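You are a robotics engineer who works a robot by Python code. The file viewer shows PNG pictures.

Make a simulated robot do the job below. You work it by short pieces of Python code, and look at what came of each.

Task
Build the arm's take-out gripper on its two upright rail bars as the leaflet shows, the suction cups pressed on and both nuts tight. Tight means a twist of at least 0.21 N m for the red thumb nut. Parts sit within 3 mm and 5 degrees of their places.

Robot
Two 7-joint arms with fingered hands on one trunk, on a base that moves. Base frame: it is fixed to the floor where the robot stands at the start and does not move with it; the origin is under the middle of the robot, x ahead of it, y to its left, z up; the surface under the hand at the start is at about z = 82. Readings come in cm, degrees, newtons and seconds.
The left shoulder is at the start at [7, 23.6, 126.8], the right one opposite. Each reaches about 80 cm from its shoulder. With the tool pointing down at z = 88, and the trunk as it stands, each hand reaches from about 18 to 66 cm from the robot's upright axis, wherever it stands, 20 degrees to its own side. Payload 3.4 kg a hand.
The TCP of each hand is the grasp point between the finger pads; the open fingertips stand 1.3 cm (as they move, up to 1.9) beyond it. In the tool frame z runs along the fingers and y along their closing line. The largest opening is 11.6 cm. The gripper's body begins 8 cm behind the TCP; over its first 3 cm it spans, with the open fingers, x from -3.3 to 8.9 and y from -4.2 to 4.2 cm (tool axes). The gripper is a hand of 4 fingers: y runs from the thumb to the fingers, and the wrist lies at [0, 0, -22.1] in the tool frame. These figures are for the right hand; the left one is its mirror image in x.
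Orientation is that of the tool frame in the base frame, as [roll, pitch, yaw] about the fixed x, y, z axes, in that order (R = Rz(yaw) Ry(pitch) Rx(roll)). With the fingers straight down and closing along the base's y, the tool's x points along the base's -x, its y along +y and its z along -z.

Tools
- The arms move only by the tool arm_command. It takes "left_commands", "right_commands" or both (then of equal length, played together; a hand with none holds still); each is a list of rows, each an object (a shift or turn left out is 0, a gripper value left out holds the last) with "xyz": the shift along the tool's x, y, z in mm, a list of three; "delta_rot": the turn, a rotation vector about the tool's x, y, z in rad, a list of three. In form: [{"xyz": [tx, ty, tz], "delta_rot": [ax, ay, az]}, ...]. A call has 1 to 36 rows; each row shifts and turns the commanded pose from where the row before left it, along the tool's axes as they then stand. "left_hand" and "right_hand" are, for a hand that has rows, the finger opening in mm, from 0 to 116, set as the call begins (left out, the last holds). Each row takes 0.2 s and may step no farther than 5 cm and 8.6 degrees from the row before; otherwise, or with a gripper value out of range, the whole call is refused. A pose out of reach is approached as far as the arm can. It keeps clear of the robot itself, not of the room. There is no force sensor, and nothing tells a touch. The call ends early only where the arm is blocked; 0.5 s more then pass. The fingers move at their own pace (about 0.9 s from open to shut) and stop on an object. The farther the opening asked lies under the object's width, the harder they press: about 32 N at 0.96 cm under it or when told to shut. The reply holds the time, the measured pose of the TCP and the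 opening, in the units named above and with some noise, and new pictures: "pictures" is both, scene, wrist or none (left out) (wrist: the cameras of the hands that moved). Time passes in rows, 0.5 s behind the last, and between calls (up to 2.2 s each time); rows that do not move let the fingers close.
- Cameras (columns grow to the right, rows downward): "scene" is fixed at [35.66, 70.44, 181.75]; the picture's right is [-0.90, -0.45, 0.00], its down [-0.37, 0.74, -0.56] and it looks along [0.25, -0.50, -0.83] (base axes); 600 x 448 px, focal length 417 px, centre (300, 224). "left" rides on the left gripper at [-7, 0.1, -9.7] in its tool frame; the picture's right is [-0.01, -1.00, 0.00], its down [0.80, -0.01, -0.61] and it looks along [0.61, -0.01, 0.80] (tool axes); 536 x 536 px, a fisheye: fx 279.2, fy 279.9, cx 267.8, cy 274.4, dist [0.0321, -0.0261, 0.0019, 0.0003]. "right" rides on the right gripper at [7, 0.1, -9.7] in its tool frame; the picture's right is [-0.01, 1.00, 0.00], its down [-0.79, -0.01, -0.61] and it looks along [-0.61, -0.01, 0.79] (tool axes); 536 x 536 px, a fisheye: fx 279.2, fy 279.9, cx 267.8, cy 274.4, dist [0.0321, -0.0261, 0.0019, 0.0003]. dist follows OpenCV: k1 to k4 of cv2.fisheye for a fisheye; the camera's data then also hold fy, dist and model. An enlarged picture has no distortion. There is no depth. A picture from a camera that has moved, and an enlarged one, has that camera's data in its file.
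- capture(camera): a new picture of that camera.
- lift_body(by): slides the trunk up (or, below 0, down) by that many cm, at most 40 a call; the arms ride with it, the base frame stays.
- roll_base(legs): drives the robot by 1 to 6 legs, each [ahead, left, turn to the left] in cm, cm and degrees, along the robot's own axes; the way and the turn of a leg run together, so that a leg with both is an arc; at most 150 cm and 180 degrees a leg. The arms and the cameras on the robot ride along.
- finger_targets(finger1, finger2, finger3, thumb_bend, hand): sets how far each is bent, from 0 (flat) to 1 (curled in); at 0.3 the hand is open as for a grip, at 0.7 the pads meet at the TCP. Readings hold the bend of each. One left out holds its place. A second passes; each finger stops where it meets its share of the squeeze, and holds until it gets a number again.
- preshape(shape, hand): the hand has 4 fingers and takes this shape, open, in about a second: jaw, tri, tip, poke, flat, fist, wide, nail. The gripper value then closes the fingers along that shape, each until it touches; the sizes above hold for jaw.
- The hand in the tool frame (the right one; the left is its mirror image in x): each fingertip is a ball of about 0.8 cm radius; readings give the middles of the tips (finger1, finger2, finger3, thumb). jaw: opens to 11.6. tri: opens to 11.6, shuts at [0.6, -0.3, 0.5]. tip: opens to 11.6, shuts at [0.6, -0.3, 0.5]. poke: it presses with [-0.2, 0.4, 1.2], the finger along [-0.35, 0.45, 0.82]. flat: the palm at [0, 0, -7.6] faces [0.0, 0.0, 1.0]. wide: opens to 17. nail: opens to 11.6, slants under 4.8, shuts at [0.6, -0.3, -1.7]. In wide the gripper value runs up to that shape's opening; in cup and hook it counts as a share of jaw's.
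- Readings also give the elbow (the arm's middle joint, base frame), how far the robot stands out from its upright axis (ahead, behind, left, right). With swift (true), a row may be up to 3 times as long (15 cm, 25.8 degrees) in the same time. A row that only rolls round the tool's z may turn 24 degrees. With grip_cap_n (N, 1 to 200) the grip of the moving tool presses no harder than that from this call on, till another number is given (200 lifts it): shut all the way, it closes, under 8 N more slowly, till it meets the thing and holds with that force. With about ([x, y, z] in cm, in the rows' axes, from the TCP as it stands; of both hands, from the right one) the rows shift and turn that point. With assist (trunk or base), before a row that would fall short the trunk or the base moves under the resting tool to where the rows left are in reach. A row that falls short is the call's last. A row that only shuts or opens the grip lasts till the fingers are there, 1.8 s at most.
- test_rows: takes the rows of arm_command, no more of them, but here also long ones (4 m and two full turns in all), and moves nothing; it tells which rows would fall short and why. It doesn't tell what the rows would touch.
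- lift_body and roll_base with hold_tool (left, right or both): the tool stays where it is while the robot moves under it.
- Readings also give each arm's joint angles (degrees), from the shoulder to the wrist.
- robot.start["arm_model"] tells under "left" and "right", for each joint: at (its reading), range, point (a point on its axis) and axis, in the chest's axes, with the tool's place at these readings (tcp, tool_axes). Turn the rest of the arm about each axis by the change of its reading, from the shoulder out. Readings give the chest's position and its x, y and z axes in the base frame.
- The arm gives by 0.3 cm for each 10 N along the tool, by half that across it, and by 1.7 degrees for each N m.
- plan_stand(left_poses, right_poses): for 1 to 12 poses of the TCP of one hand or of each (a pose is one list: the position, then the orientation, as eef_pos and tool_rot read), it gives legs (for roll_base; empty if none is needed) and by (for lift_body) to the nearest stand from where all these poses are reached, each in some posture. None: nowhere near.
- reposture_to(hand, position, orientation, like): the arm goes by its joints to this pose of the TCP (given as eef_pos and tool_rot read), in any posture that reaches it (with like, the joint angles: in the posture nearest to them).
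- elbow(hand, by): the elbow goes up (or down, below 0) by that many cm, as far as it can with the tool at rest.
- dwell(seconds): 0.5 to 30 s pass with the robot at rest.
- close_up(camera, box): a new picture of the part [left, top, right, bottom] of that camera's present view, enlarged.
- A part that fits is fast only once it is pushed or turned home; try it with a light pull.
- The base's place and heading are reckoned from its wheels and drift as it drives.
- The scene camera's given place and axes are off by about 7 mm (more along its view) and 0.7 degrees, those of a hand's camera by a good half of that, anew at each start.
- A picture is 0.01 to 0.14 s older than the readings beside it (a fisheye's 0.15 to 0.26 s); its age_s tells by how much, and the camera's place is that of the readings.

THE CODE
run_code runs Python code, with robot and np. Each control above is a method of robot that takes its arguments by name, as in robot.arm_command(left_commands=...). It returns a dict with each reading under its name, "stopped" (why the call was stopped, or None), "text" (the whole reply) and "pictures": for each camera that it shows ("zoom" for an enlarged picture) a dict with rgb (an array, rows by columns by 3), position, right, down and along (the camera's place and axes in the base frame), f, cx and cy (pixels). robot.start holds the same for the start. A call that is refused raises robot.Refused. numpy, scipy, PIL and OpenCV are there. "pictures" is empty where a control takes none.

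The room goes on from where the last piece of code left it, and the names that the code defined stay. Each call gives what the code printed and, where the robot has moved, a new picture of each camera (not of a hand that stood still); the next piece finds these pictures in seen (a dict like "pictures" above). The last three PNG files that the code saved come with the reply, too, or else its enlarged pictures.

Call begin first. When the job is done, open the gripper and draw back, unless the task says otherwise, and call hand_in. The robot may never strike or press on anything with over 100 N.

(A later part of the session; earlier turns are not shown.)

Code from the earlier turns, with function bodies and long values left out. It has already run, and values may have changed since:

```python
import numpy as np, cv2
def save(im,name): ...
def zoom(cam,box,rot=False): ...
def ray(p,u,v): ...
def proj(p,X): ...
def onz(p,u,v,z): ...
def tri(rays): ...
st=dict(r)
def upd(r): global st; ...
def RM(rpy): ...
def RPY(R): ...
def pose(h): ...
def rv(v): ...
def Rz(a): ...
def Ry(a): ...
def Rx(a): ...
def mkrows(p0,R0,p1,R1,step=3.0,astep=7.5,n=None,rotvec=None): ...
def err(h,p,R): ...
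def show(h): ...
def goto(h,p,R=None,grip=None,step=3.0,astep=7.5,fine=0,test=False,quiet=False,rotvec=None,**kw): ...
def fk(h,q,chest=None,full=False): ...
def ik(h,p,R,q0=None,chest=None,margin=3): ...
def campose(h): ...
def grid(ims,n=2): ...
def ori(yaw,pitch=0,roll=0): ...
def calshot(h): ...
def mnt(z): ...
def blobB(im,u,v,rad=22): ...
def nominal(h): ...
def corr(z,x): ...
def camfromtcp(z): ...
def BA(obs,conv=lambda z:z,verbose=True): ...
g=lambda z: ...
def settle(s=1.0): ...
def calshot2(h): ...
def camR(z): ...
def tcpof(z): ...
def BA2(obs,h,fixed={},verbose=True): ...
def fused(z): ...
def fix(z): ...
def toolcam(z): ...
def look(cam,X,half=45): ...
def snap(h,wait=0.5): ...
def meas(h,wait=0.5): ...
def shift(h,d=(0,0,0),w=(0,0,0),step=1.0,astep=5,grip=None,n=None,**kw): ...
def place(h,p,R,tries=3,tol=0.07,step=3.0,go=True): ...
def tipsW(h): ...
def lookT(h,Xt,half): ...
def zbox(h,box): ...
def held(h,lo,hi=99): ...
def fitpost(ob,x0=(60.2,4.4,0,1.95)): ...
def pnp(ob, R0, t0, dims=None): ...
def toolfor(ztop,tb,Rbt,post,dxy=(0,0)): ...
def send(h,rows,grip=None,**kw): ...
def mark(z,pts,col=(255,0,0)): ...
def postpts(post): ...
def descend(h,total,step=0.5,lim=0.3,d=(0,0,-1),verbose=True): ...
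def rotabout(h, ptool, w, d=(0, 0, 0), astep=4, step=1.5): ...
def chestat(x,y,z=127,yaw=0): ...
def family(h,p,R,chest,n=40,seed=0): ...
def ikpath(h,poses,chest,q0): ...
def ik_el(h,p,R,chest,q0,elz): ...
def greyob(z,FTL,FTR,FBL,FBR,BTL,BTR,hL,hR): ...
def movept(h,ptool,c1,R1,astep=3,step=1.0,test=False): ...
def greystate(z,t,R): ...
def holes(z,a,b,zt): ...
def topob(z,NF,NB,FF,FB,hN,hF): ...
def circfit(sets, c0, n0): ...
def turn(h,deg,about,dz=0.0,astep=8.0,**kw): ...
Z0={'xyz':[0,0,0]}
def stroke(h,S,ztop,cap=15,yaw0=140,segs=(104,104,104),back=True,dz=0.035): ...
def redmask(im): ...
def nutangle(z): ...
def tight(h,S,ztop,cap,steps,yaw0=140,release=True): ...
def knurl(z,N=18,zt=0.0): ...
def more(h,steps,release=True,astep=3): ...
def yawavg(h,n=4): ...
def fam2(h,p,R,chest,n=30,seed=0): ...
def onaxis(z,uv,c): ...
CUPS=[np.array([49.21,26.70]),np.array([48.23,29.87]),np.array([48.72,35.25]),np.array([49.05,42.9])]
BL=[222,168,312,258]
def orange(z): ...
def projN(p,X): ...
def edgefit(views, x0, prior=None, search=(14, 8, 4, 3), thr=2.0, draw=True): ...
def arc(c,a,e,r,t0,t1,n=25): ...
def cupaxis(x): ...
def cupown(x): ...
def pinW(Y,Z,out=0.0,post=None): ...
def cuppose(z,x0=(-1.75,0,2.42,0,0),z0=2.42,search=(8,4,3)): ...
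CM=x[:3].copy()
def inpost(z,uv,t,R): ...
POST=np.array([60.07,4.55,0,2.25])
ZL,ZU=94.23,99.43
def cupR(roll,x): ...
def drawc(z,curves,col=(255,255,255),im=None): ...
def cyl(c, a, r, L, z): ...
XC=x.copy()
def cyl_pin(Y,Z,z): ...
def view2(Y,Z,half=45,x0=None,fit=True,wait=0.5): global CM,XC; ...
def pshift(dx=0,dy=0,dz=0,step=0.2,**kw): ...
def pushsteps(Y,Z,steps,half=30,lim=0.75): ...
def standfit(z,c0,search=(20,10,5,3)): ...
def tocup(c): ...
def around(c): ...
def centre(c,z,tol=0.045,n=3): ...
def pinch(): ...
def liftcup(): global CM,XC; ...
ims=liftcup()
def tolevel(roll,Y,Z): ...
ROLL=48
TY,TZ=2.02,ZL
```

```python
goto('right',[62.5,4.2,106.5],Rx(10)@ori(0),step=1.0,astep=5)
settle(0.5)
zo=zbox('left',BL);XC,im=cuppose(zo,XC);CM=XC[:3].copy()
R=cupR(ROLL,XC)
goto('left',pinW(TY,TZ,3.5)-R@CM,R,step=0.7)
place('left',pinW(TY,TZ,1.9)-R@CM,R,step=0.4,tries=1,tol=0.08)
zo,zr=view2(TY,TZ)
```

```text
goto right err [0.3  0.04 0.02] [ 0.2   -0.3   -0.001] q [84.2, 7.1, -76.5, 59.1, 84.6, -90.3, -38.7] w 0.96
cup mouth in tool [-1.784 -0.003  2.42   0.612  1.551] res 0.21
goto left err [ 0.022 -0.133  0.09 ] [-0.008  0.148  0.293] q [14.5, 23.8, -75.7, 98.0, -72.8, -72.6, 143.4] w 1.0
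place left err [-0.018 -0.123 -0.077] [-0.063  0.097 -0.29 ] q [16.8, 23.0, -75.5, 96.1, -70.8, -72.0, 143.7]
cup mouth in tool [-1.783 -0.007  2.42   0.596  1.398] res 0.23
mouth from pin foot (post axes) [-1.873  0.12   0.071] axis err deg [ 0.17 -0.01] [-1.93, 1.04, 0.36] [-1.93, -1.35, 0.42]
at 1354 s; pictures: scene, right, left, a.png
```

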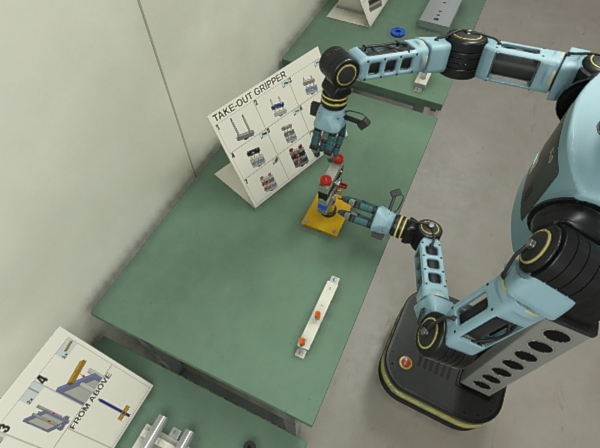

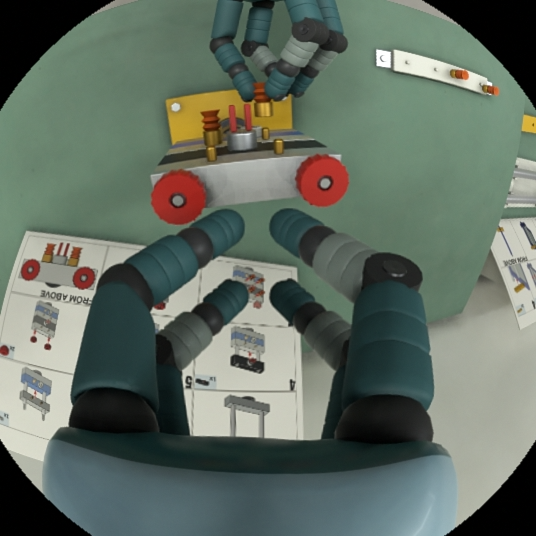

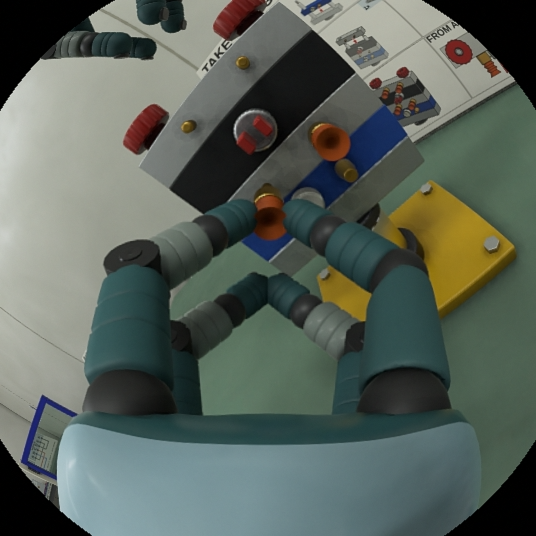

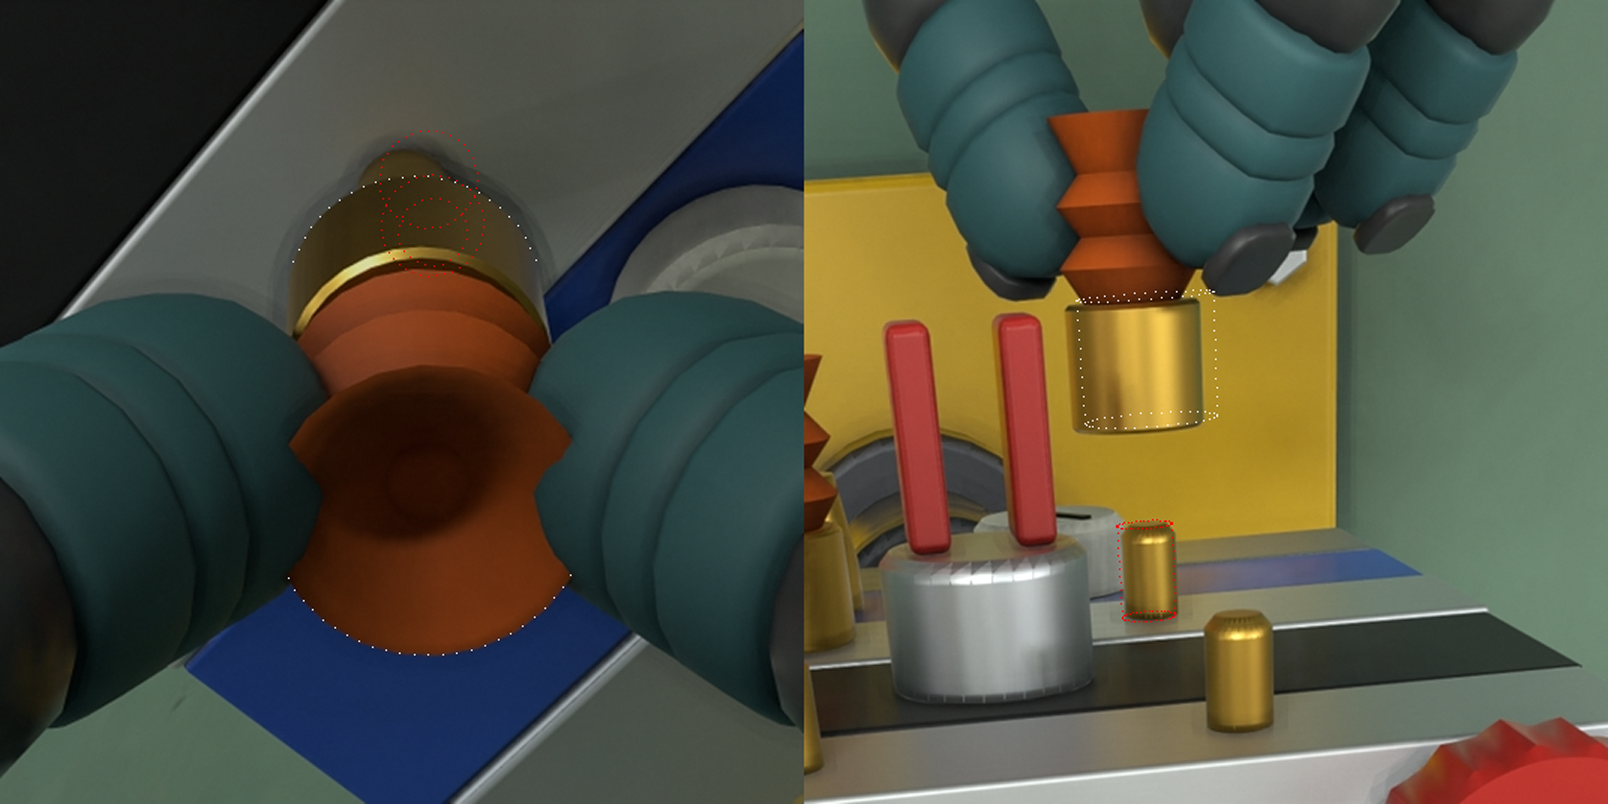

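```python
pshift(0.4,0.03,-0.03)
zo,zr=view2(TY,TZ)
```

```text
cup mouth in tool [-1.783 -0.004  2.42   0.584  1.441] res 0.23
mouth from pin foot (post axes) [-1.376 -0.002  0.057] axis err deg [0.2  0.07] [-1.93, 1.04, 0.36] [-1.93, -1.35, 0.42]
at 1355 s; pictures: scene, left, a.png
```

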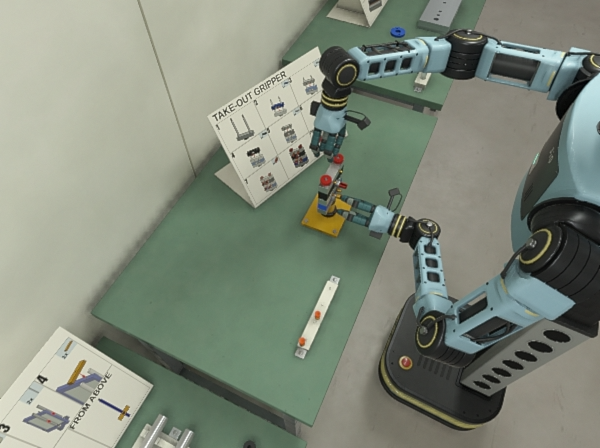

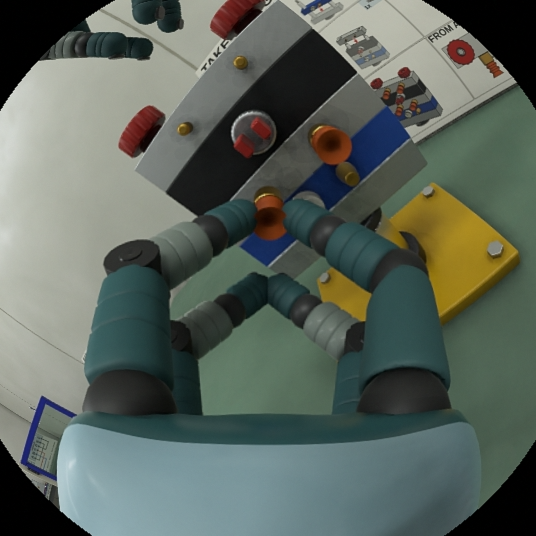

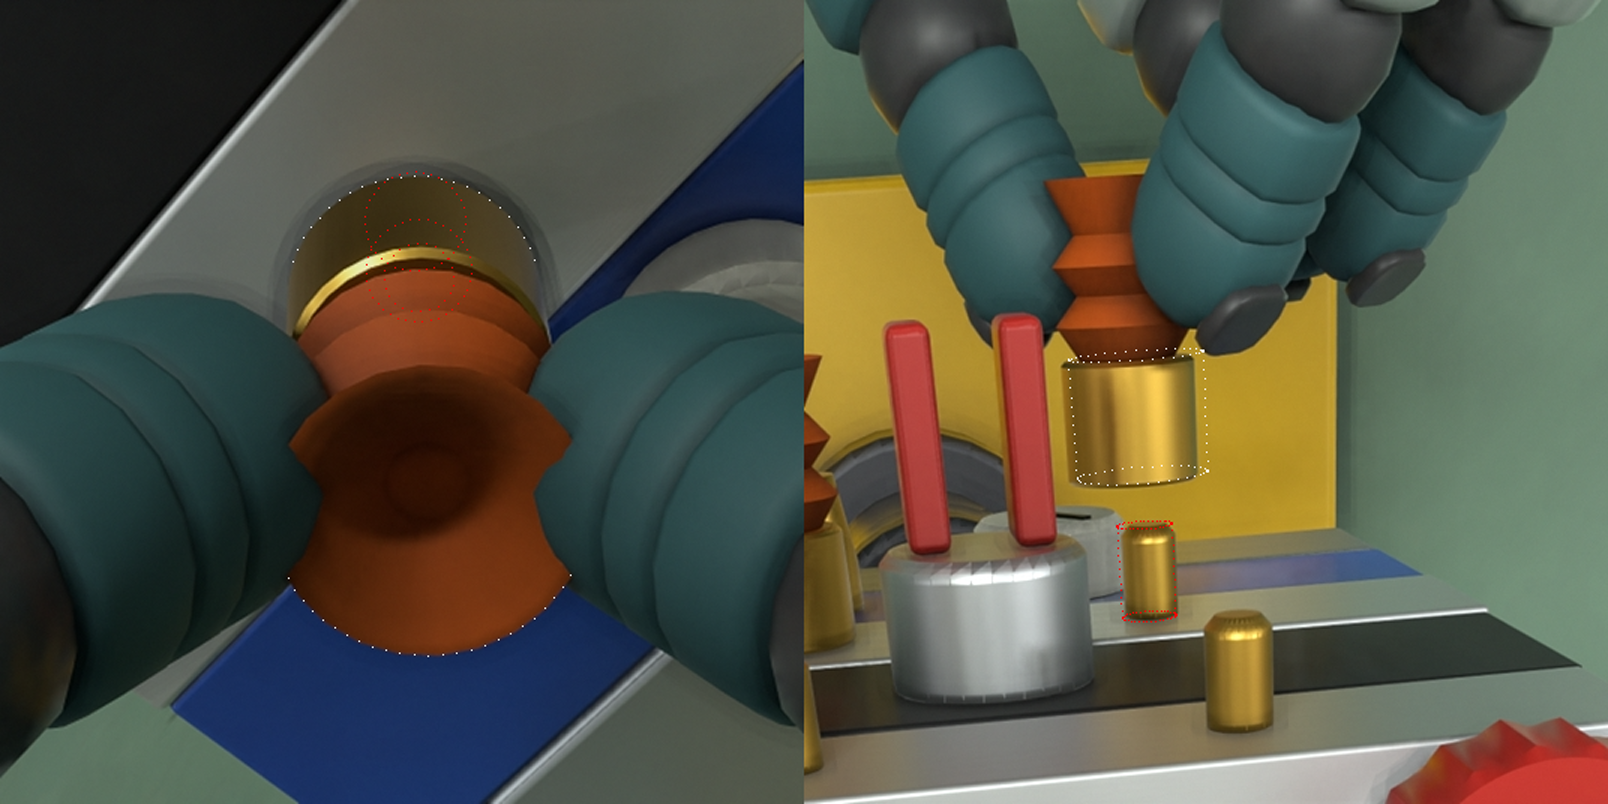

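```python
pshift(0.1,0.11,0.0)
zo,zr=view2(TY,TZ,wait=0.8)
```

```text
cup mouth in tool [-1.783 -0.005  2.42   0.59   1.425] res 0.23
mouth from pin foot (post axes) [-1.365  0.158  0.07 ] axis err deg [0.2  0.05] [-1.93, 1.04, 0.36] [-1.93, -1.35, 0.42]
at 1356 s; pictures: scene, a.png
```

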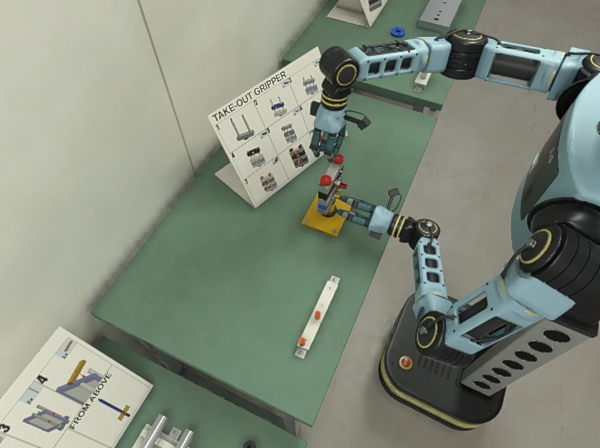

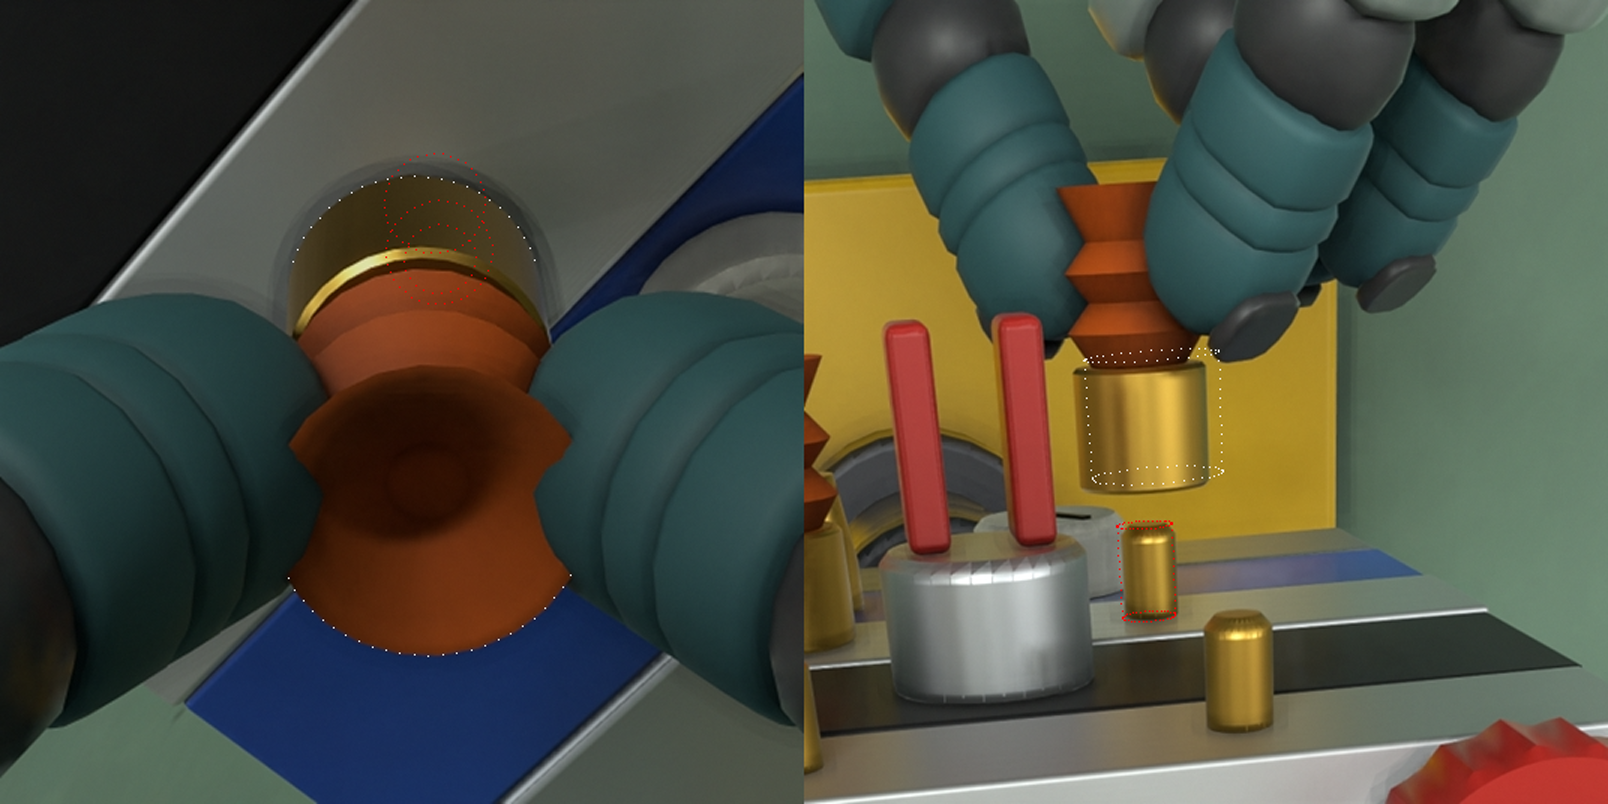

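```python
def onface(zo,uv15,gap):
    # point of the bar's face seen at uv (in the 1.5x picture), relative to the cup's axis, in post axes
    m=zo['P']+zo['R']@CM;Rp=Rz(POST[3]);o,d=ray(zo,uv15[0]/1.5,uv15[1]/1.5);o=Rp.T@(o-m);d=Rp.T@d
    return np.round(o+d*(gap-o[0])/d[0],3)
for uv in [(360,0),(100,300),(804,72),(555,330)]: print(onface(zo,uv,1.27))
```

```text
[ 1.27  -0.752  1.053]
[1.27  1.597 1.067]
[ 1.27  -2.155 -1.103]
[ 1.27  -0.098 -1.118]
at 1356 s; pictures: none, as the robot has not moved
```

```python
pshift(0.0,0,-0.02)
own,obs=pushsteps(TY,TZ,[0.3,0.25,0.25],lim=0.3)
```

```text
cmd 0.30 lag -0.03 mouth(model) [-1.09  0.15  0.03] [-1.93, 1.04, 0.36] [-1.93, -1.35, 0.42]
cmd 0.55 lag 0.01 mouth(model) [-0.88  0.27  0.01] [-1.93, 1.04, 0.36] [-1.93, -1.35, 0.42]
cmd 0.80 lag -0.05 mouth(model) [-0.57  0.25  0.03] [-1.93, 1.04, 0.36] [-1.93, -1.35, 0.42]
at 1361 s; pictures: scene, left, a.png
```

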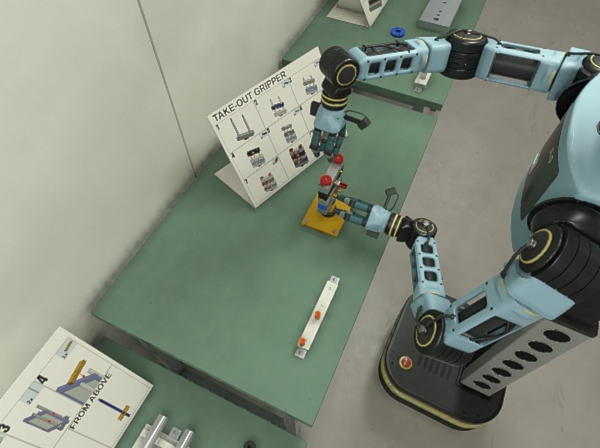

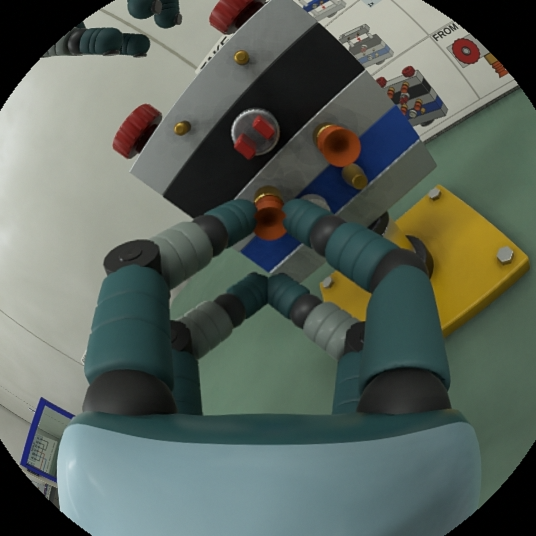

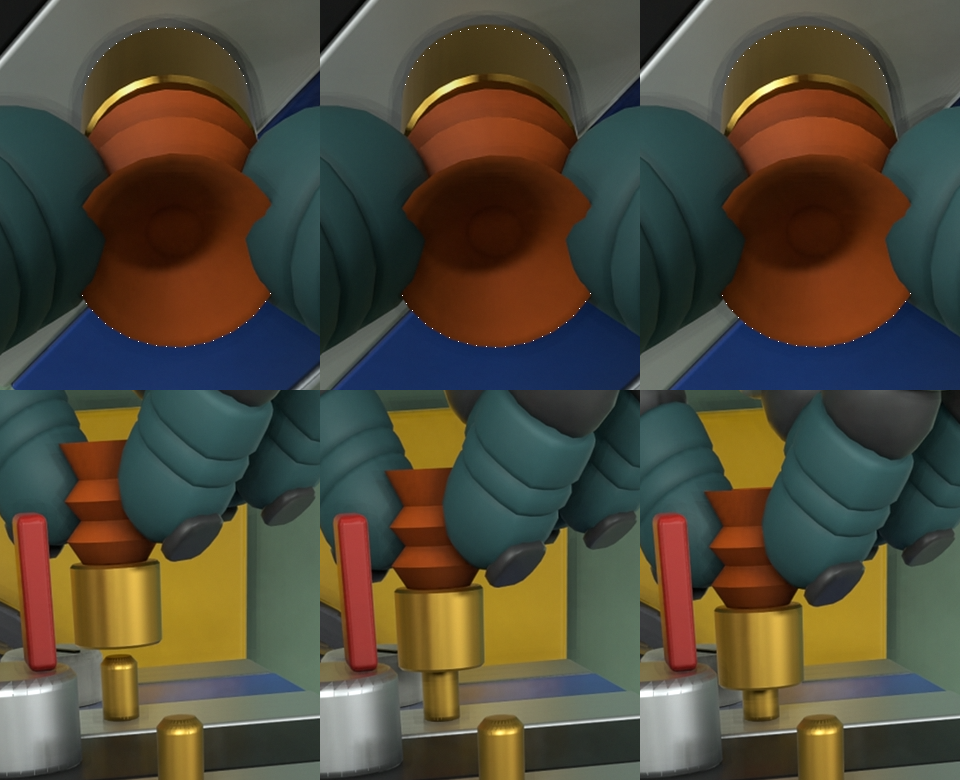

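```python
own,obs=pushsteps(TY,TZ,[0.3,0.25,0.25,0.2,-0.5,-0.2],lim=0.7)
save(grid([drawc(toolcam(z),cupown(XC))[90:480,130:420] for z in own]+[z['rgb'][60:450,110:400] for z in obs],len(own)),'a.png')
```

```text
cmd 0.30 lag -0.10 mouth(model) [-0.18  0.18 -0.05] [-1.93, 1.04, 0.36] [-1.93, -1.35, 0.42]
cmd 0.55 lag 0.05 mouth(model) [-0.08  0.12  0.08] [-1.93, 1.04, 0.36] [-1.93, -1.35, 0.42]
cmd 0.80 lag 0.20 mouth(model) [0.01 0.06 0.11] [-1.93, 1.04, 0.36] [-1.93, -1.35, 0.42]
cmd 1.00 lag 0.37 mouth(model) [0.04 0.06 0.12] [-1.93, 1.04, 0.36] [-1.93, -1.35, 0.42]
cmd 0.50 lag -0.00 mouth(model) [-0.08  0.12 -0.  ] [-1.93, 1.04, 0.36] [-1.93, -1.35, 0.42]
cmd 0.30 lag -0.20 mouth(model) [-0.08  0.14  0.07] [-1.93, 1.04, 0.36] [-1.93, -1.35, 0.42]
at 1370 s; pictures: scene, left, a.png
```

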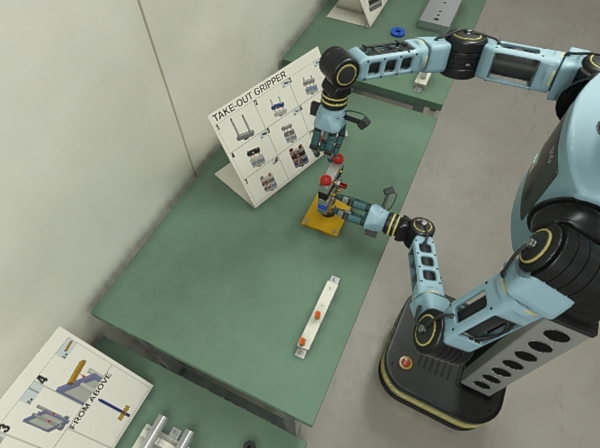

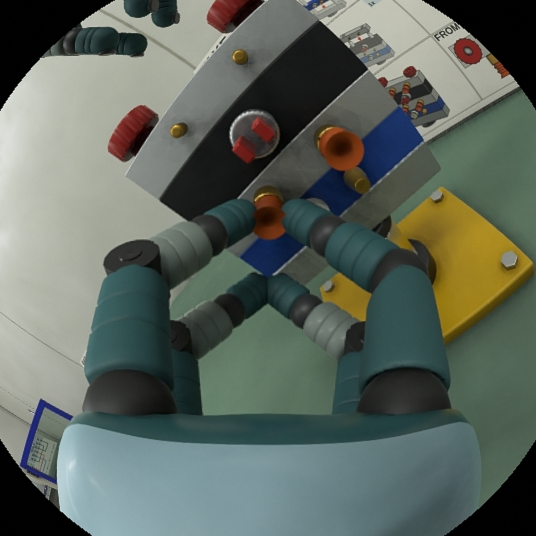

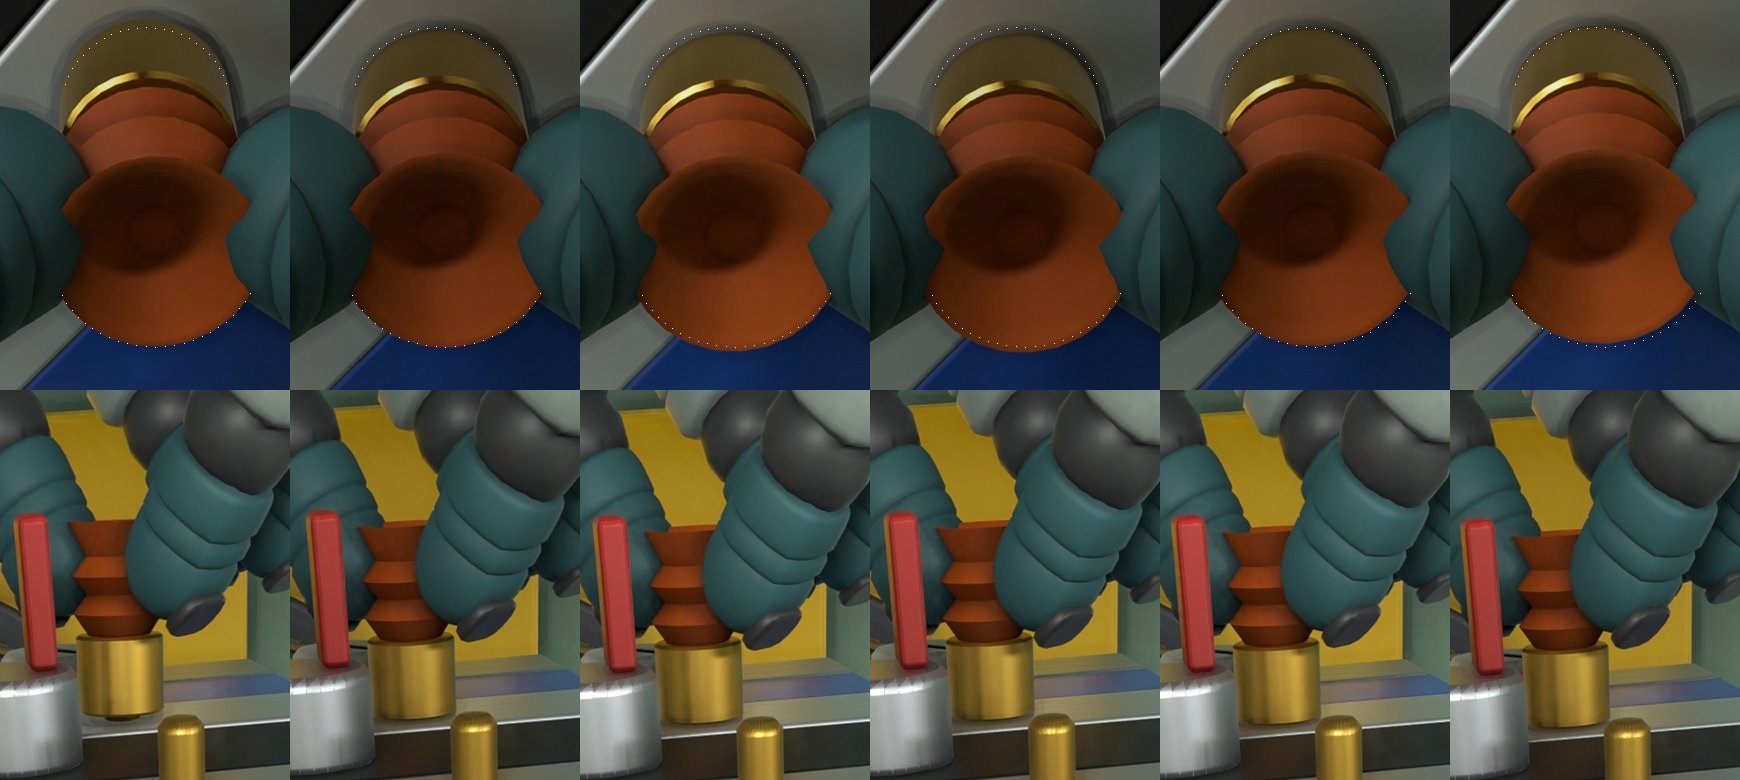

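```python
pshift(0.65,step=0.1);settle(0.5);pshift(-0.42,step=0.1);settle(0.3)
def release():
    send('left',[Z0]*4,grip=20);settle(0.5)
    a=zbox('left',BL)
    pshift(-5.5,step=0.5);settle(0.5)
    c_=look('left',pinW(0,96.8,1.0),half=75);d_=look('right',pinW(0,96.8,1.0),half=60)
    return [a,c_,d_]
ims=release()
save(grid(ims,3),'a.png')
```

```text
Traceback (most recent call last):
  File "code165", line 1, in <module>
    pshift(0.65,step=0.1);settle(0.5);pshift(-0.42,step=0.1);settle(0.3)
                                                             ~~~~~~^^^^^
  File "code19", line 2, in settle
    def settle(s=1.0): upd(robot.dwell(seconds=s))
                           ~~~~~~~~~~~^^^^^^^^^^^
Refused: 0.3 is not a number from 0.5 to 30
at 1373 s; pictures: scene
```

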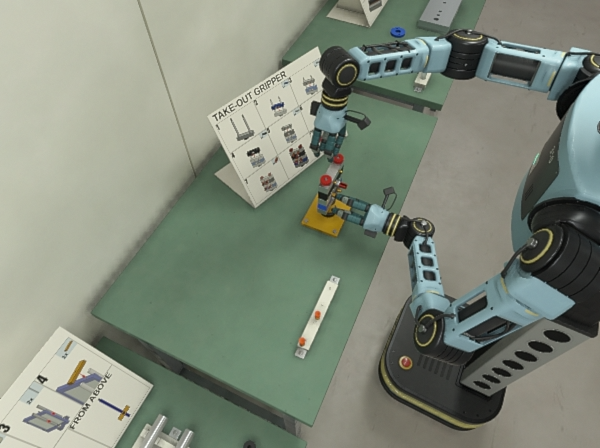

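```python
def release():
    send('left',[Z0]*4,grip=20);settle(0.5)
    a=zbox('left',BL)
    pshift(-5.5,step=0.5);settle(0.5)
    c_=look('left',pinW(0,96.8,1.0),half=75);d_=look('right',pinW(0,96.8,1.0),half=60)
    return [a,c_,d_]
ims=release()
save(grid(ims,3),'a.png')
```

```text
at 1379 s; pictures: scene, left, a.png
```

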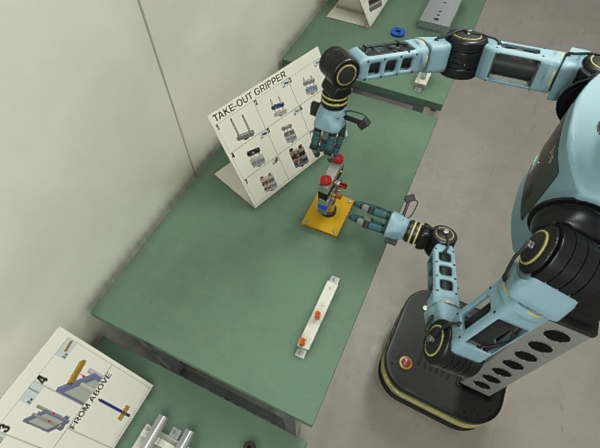

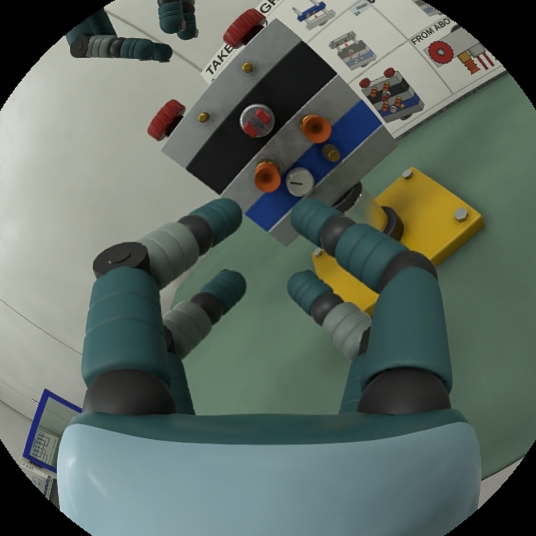

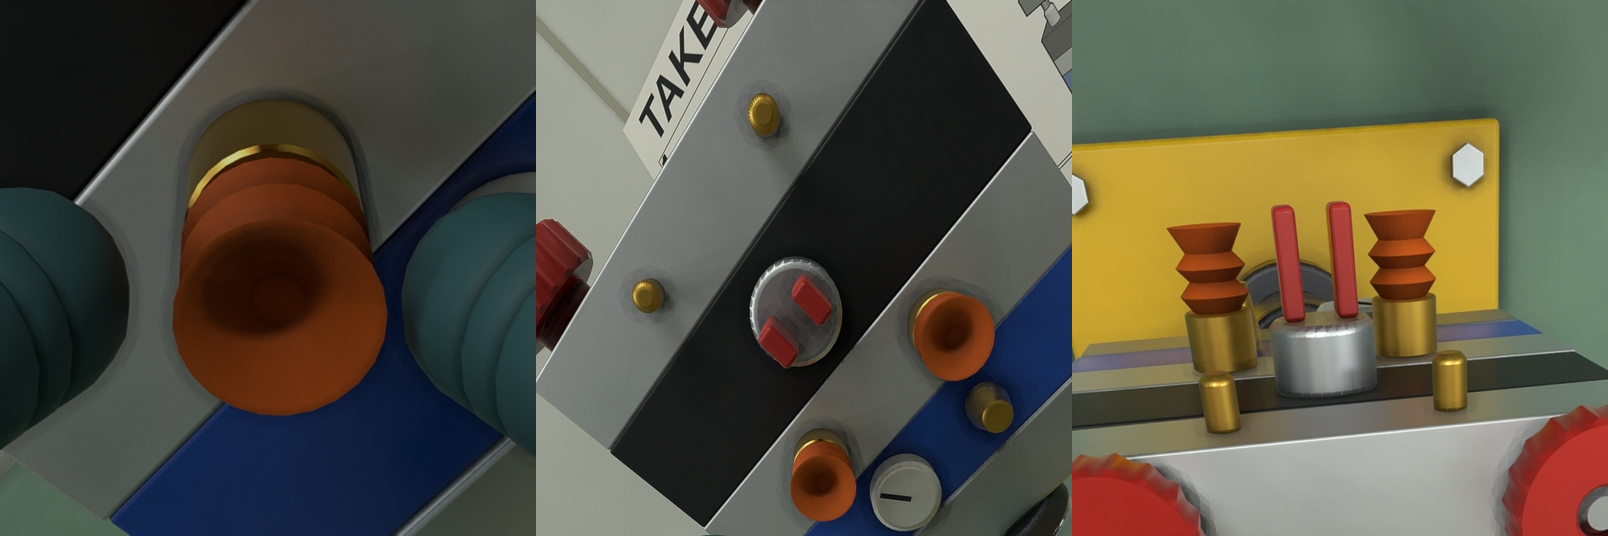

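```python
def backfrom(roll):
    P,R=pose('left')
    goto('left',[49.5,7,97],ori(2,90,roll),step=1.5)
    d=(-90-roll)%360 if roll>-10 or roll<-90 else -(roll+90)
    if abs(d)>1: turn('left',d,[0,0,0],0,astep=8.5)
backfrom(ROLL);show('left')
c,im1=tocup(CUPS[2])
save(im1,'a.png')
```

```text
goto left err [ 0.14  0.03 -0.16] [-0.077 -0.672  0.602] q [12.2, 24.7, -76.8, 108.5, -72.7, -77.9, 134.6] w 2.05
left [49.66, 6.91, 97.04] [-90.0, 0.1, -88.3] w 2.05 q [36.3, 24.8, -101.2, 107.9, -57.0, -96.2, -78.5] elb [27.83, 35.27, 105.3] chest [6.57, 2.84, 126.92]
goto left err [ 0.09 -0.14 -0.15] [-0.086 -0.403 -0.1  ] q [37.3, 37.7, -101.4, 116.4, -57.9, -93.4, -75.3] w 2.05
goto left err [ 0.123 -0.013  0.2  ] [ 0.162  0.232 -0.1  ] q [62.2, 69.8, -72.8, 112.3, 77.7, -84.7, -128.6] w 2.76
place left err [-0.084 -0.016 -0.014] [-0.243  0.066 -0.095] q [54.9, 65.6, -76.8, 105.8, 70.6, -75.8, -129.1]
cup at [48.851 35.21 ] res 0.25 in tool [-1.723 -0.033  3.321]
at 1395 s; pictures: scene, left, a.png
```

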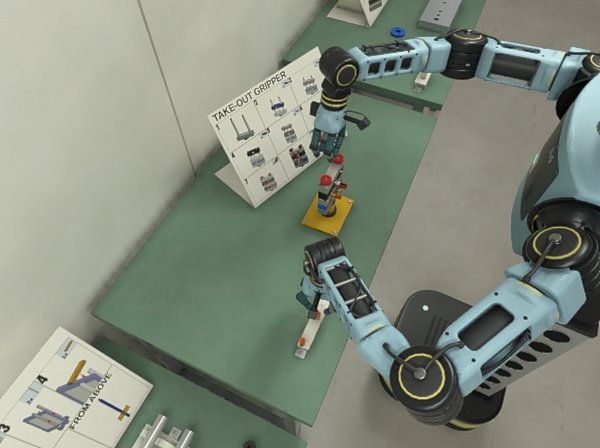

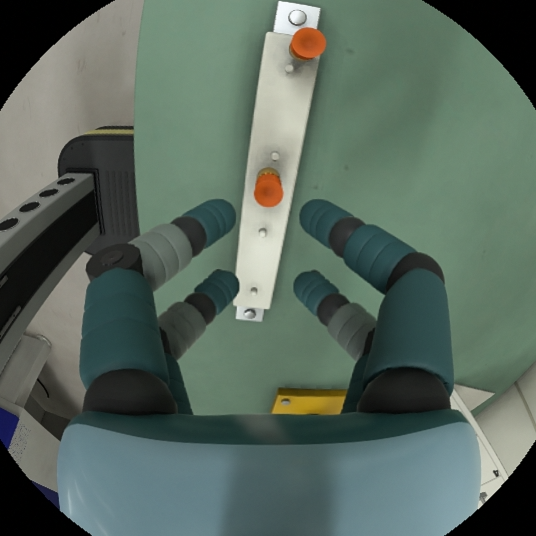

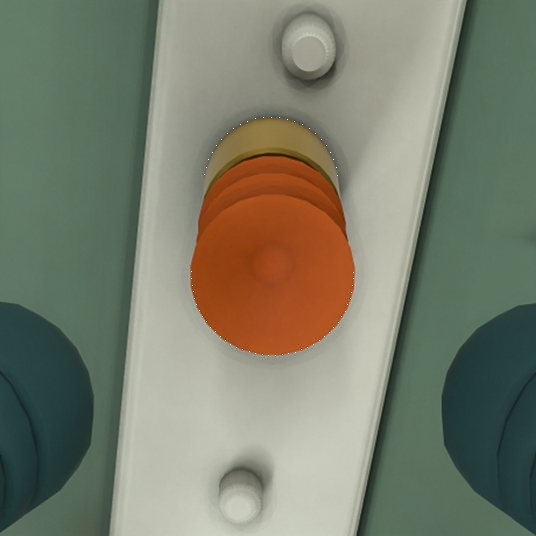

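```python
c,z,ims=around(c)
c,z,im=centre(c,z)
def pinch():
    send('left',[Z0],grip=0,grip_cap_n=5);settle(3.5)
    z2=zbox('left',BL);print(st['left_fingertips'])
    send('left',[Z0],grip=0,grip_cap_n=20);settle(1.5)
    z3=zbox('left',BL);print(st['left_fingertips'])
    return [z2,z3]
t=z['R'].T@(np.r_[c,85.7]-z['P']);print(t)
if np.abs(t-[-1.8,0.02,-0.15]).max()<0.13:
    save(grid([z]+pinch(),3),'a.png')
else: save(grid(ims+im,3),'a.png')
```

```text
place left err [-0.007  0.047 -0.085] [ 0.202 -0.49   0.391] q [53.8, 64.0, -77.4, 103.1, 70.3, -74.2, -130.6]
cup at [48.752 35.116] res 0.47 in tool [-1.774  0.108  1.782]
place left err [0.063 0.014 0.033] [-0.01  -0.012 -0.114] q [51.9, 62.7, -78.3, 101.4, 68.2, -71.7, -129.7]
cup at [48.695 35.15 ] res 0.49 in tool [-1.846 -0.019 -0.182]
cup at [48.726 35.216] res 0.23 in tool [-1.863  0.016 -0.172]
cup at [48.724 35.22 ] res 0.24 in tool [-1.866  0.012 -0.172]
cup at [48.725 35.219] res 0.24 in tool [-1.865  0.012 -0.172]
[-1.865  0.012 -0.172]
[[-1.84, 1.17, 0.57], [1.92, 0.52, 0.57], [1.91, -0.61, 0.5], [-1.88, -1.47, 0.48]]
[[-1.91, 1.16, 0.39], [1.86, 0.44, 0.5], [1.91, -0.61, 0.5], [-1.95, -1.19, 0.45]]
at 1410 s; pictures: scene, left, a.png
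```

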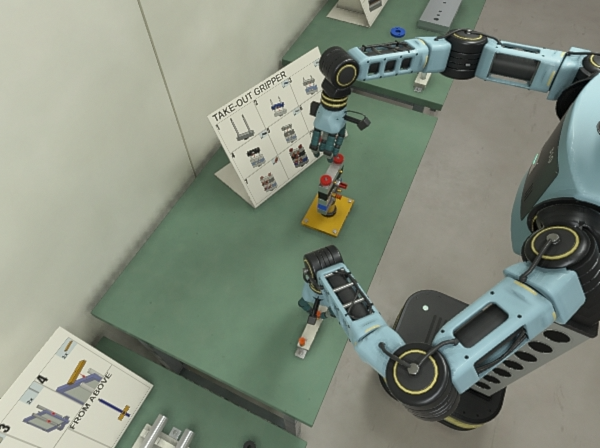

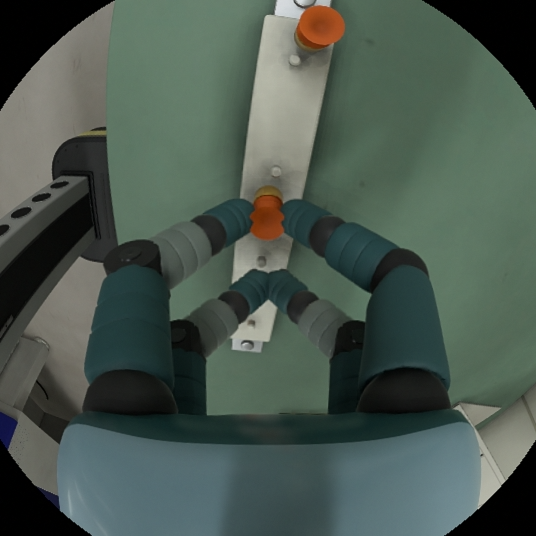

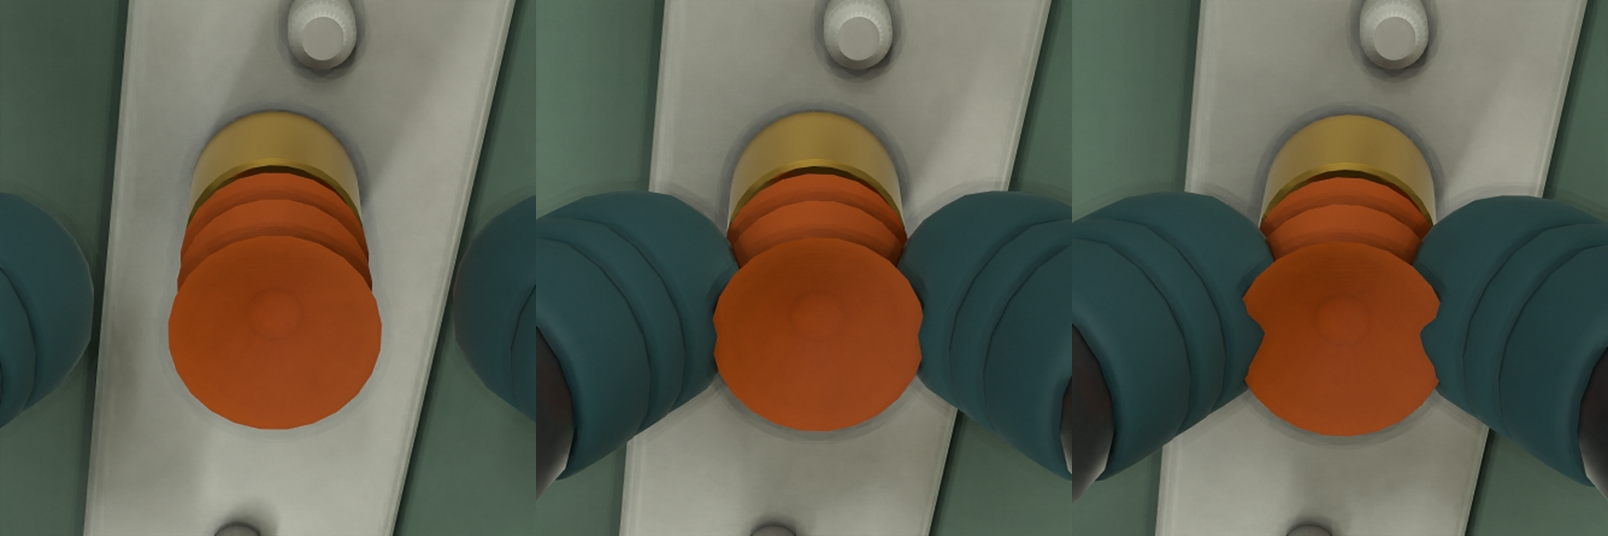

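```python
ims=liftcup()
ROLL=-135;TY,TZ=-1.98,ZU
tolevel(ROLL,TY,TZ)
settle(0.5)
zo=zbox('left',BL);XC,im=cuppose(zo,XC);CM=XC[:3].copy()
save(grid(ims+[im],3),'a.png')
```

```text
[[-1.91, 1.16, 0.39], [1.86, 0.44, 0.5], [1.91, -0.61, 0.5], [-1.95, -1.19, 0.45]]
cup mouth in tool [-1.802 -0.024  2.42   0.186 -1.529] res 0.22
goto left err [-0.19 -0.11  0.06] [-0.017  0.098 -0.1  ] q [66.3, 63.7, -72.5, 111.5, 78.8, -90.1, -123.9] w 0.57
goto left err [ 0.1   0.26 -0.01] [-0.3   -0.009  0.4  ] q [39.3, 38.9, -103.9, 116.8, -57.6, -94.0, -73.7] w 0.51
goto left err [ 0.21 -0.14  0.07] [ 0.3    0.011 -0.2  ] q [37.4, 24.2, -103.1, 107.3, -56.4, -98.1, -77.0] w 0.51
left [49.44, 7.23, 97.04] [-89.6, -45.1, -88.1] w 0.51 q [31.4, 25.6, -96.8, 107.6, -61.1, -93.5, -34.8] elb [26.25, 35.96, 104.88] chest [6.63, 2.84, 126.98]
[[-1.9, 1.07, 0.42], [1.86, 0.44, 0.5], [1.91, -0.61, 0.5], [-1.96, -1.32, 0.33]]
goto left err [-0.159  0.012 -0.121] [ 0.119 -0.337 -0.043] q [33.8, 14.8, -93.6, 106.0, -55.8, -94.7, -43.7] w 0.52
cup mouth in tool [-1.818  0.003  2.42  -0.286  0.632] res 0.23
at 1428 s; pictures: scene, left, a.png
```

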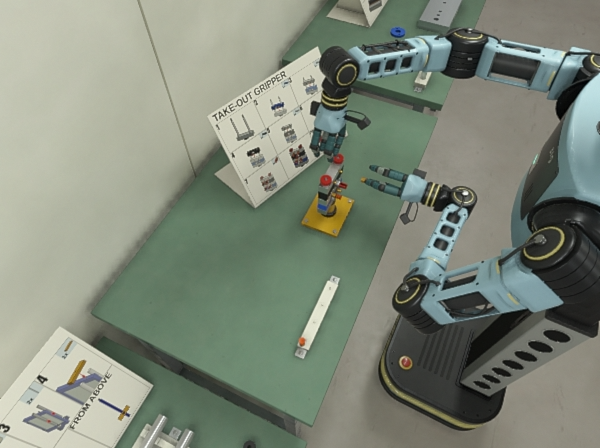

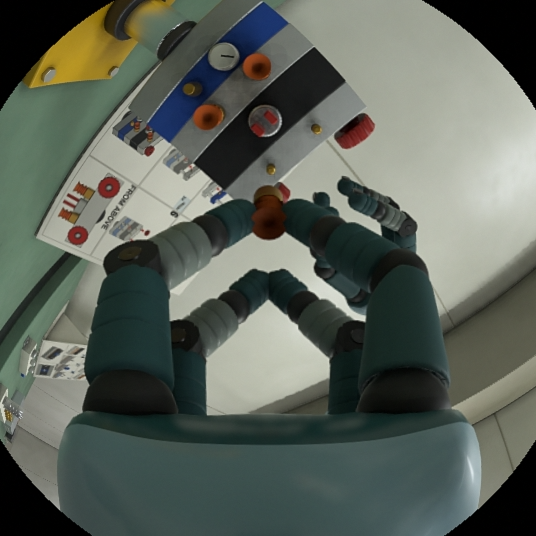

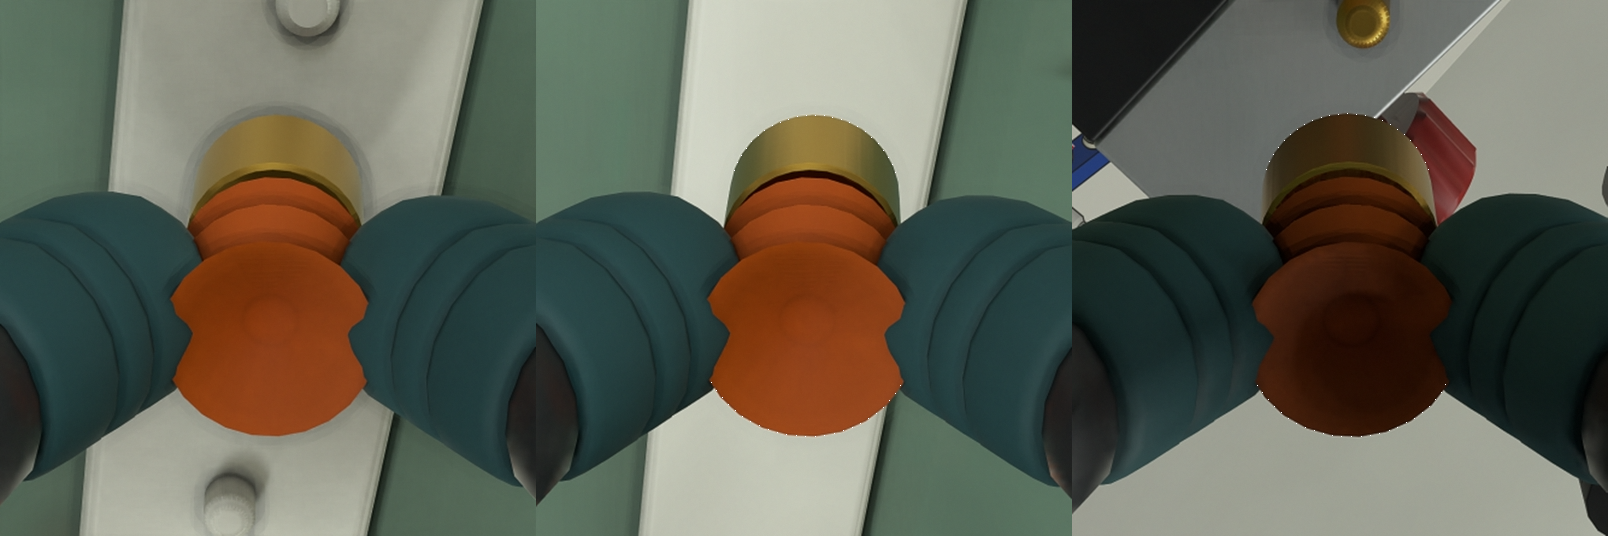

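```python
R=cupR(ROLL,XC)
goto('left',pinW(TY,TZ,3.5)-R@CM,R,step=0.7)
place('left',pinW(TY,TZ,2.0)-R@CM,R,step=0.4,tries=1,tol=0.1)
zo,zr=view2(TY,TZ)
```

```text
goto left err [-0.045 -0.133  0.13 ] [-0.406  0.259 -0.024] q [35.3, 13.8, -92.1, 100.6, -56.1, -92.2, -41.6] w 0.52
place left err [-0.037  0.013 -0.015] [-0.168 -0.248  0.026] q [36.2, 13.4, -90.5, 99.2, -54.4, -90.3, -41.5]
cup mouth in tool [-1.819  0.004  2.42  -0.438  0.568] res 0.27
mouth from pin foot (post axes) [-1.973 -0.011  0.002] axis err deg [ 0.13 -0.3 ] [-1.9, 1.07, 0.42] [-1.96, -1.32, 0.33]
at 1432 s; pictures: scene, left, a.png
```

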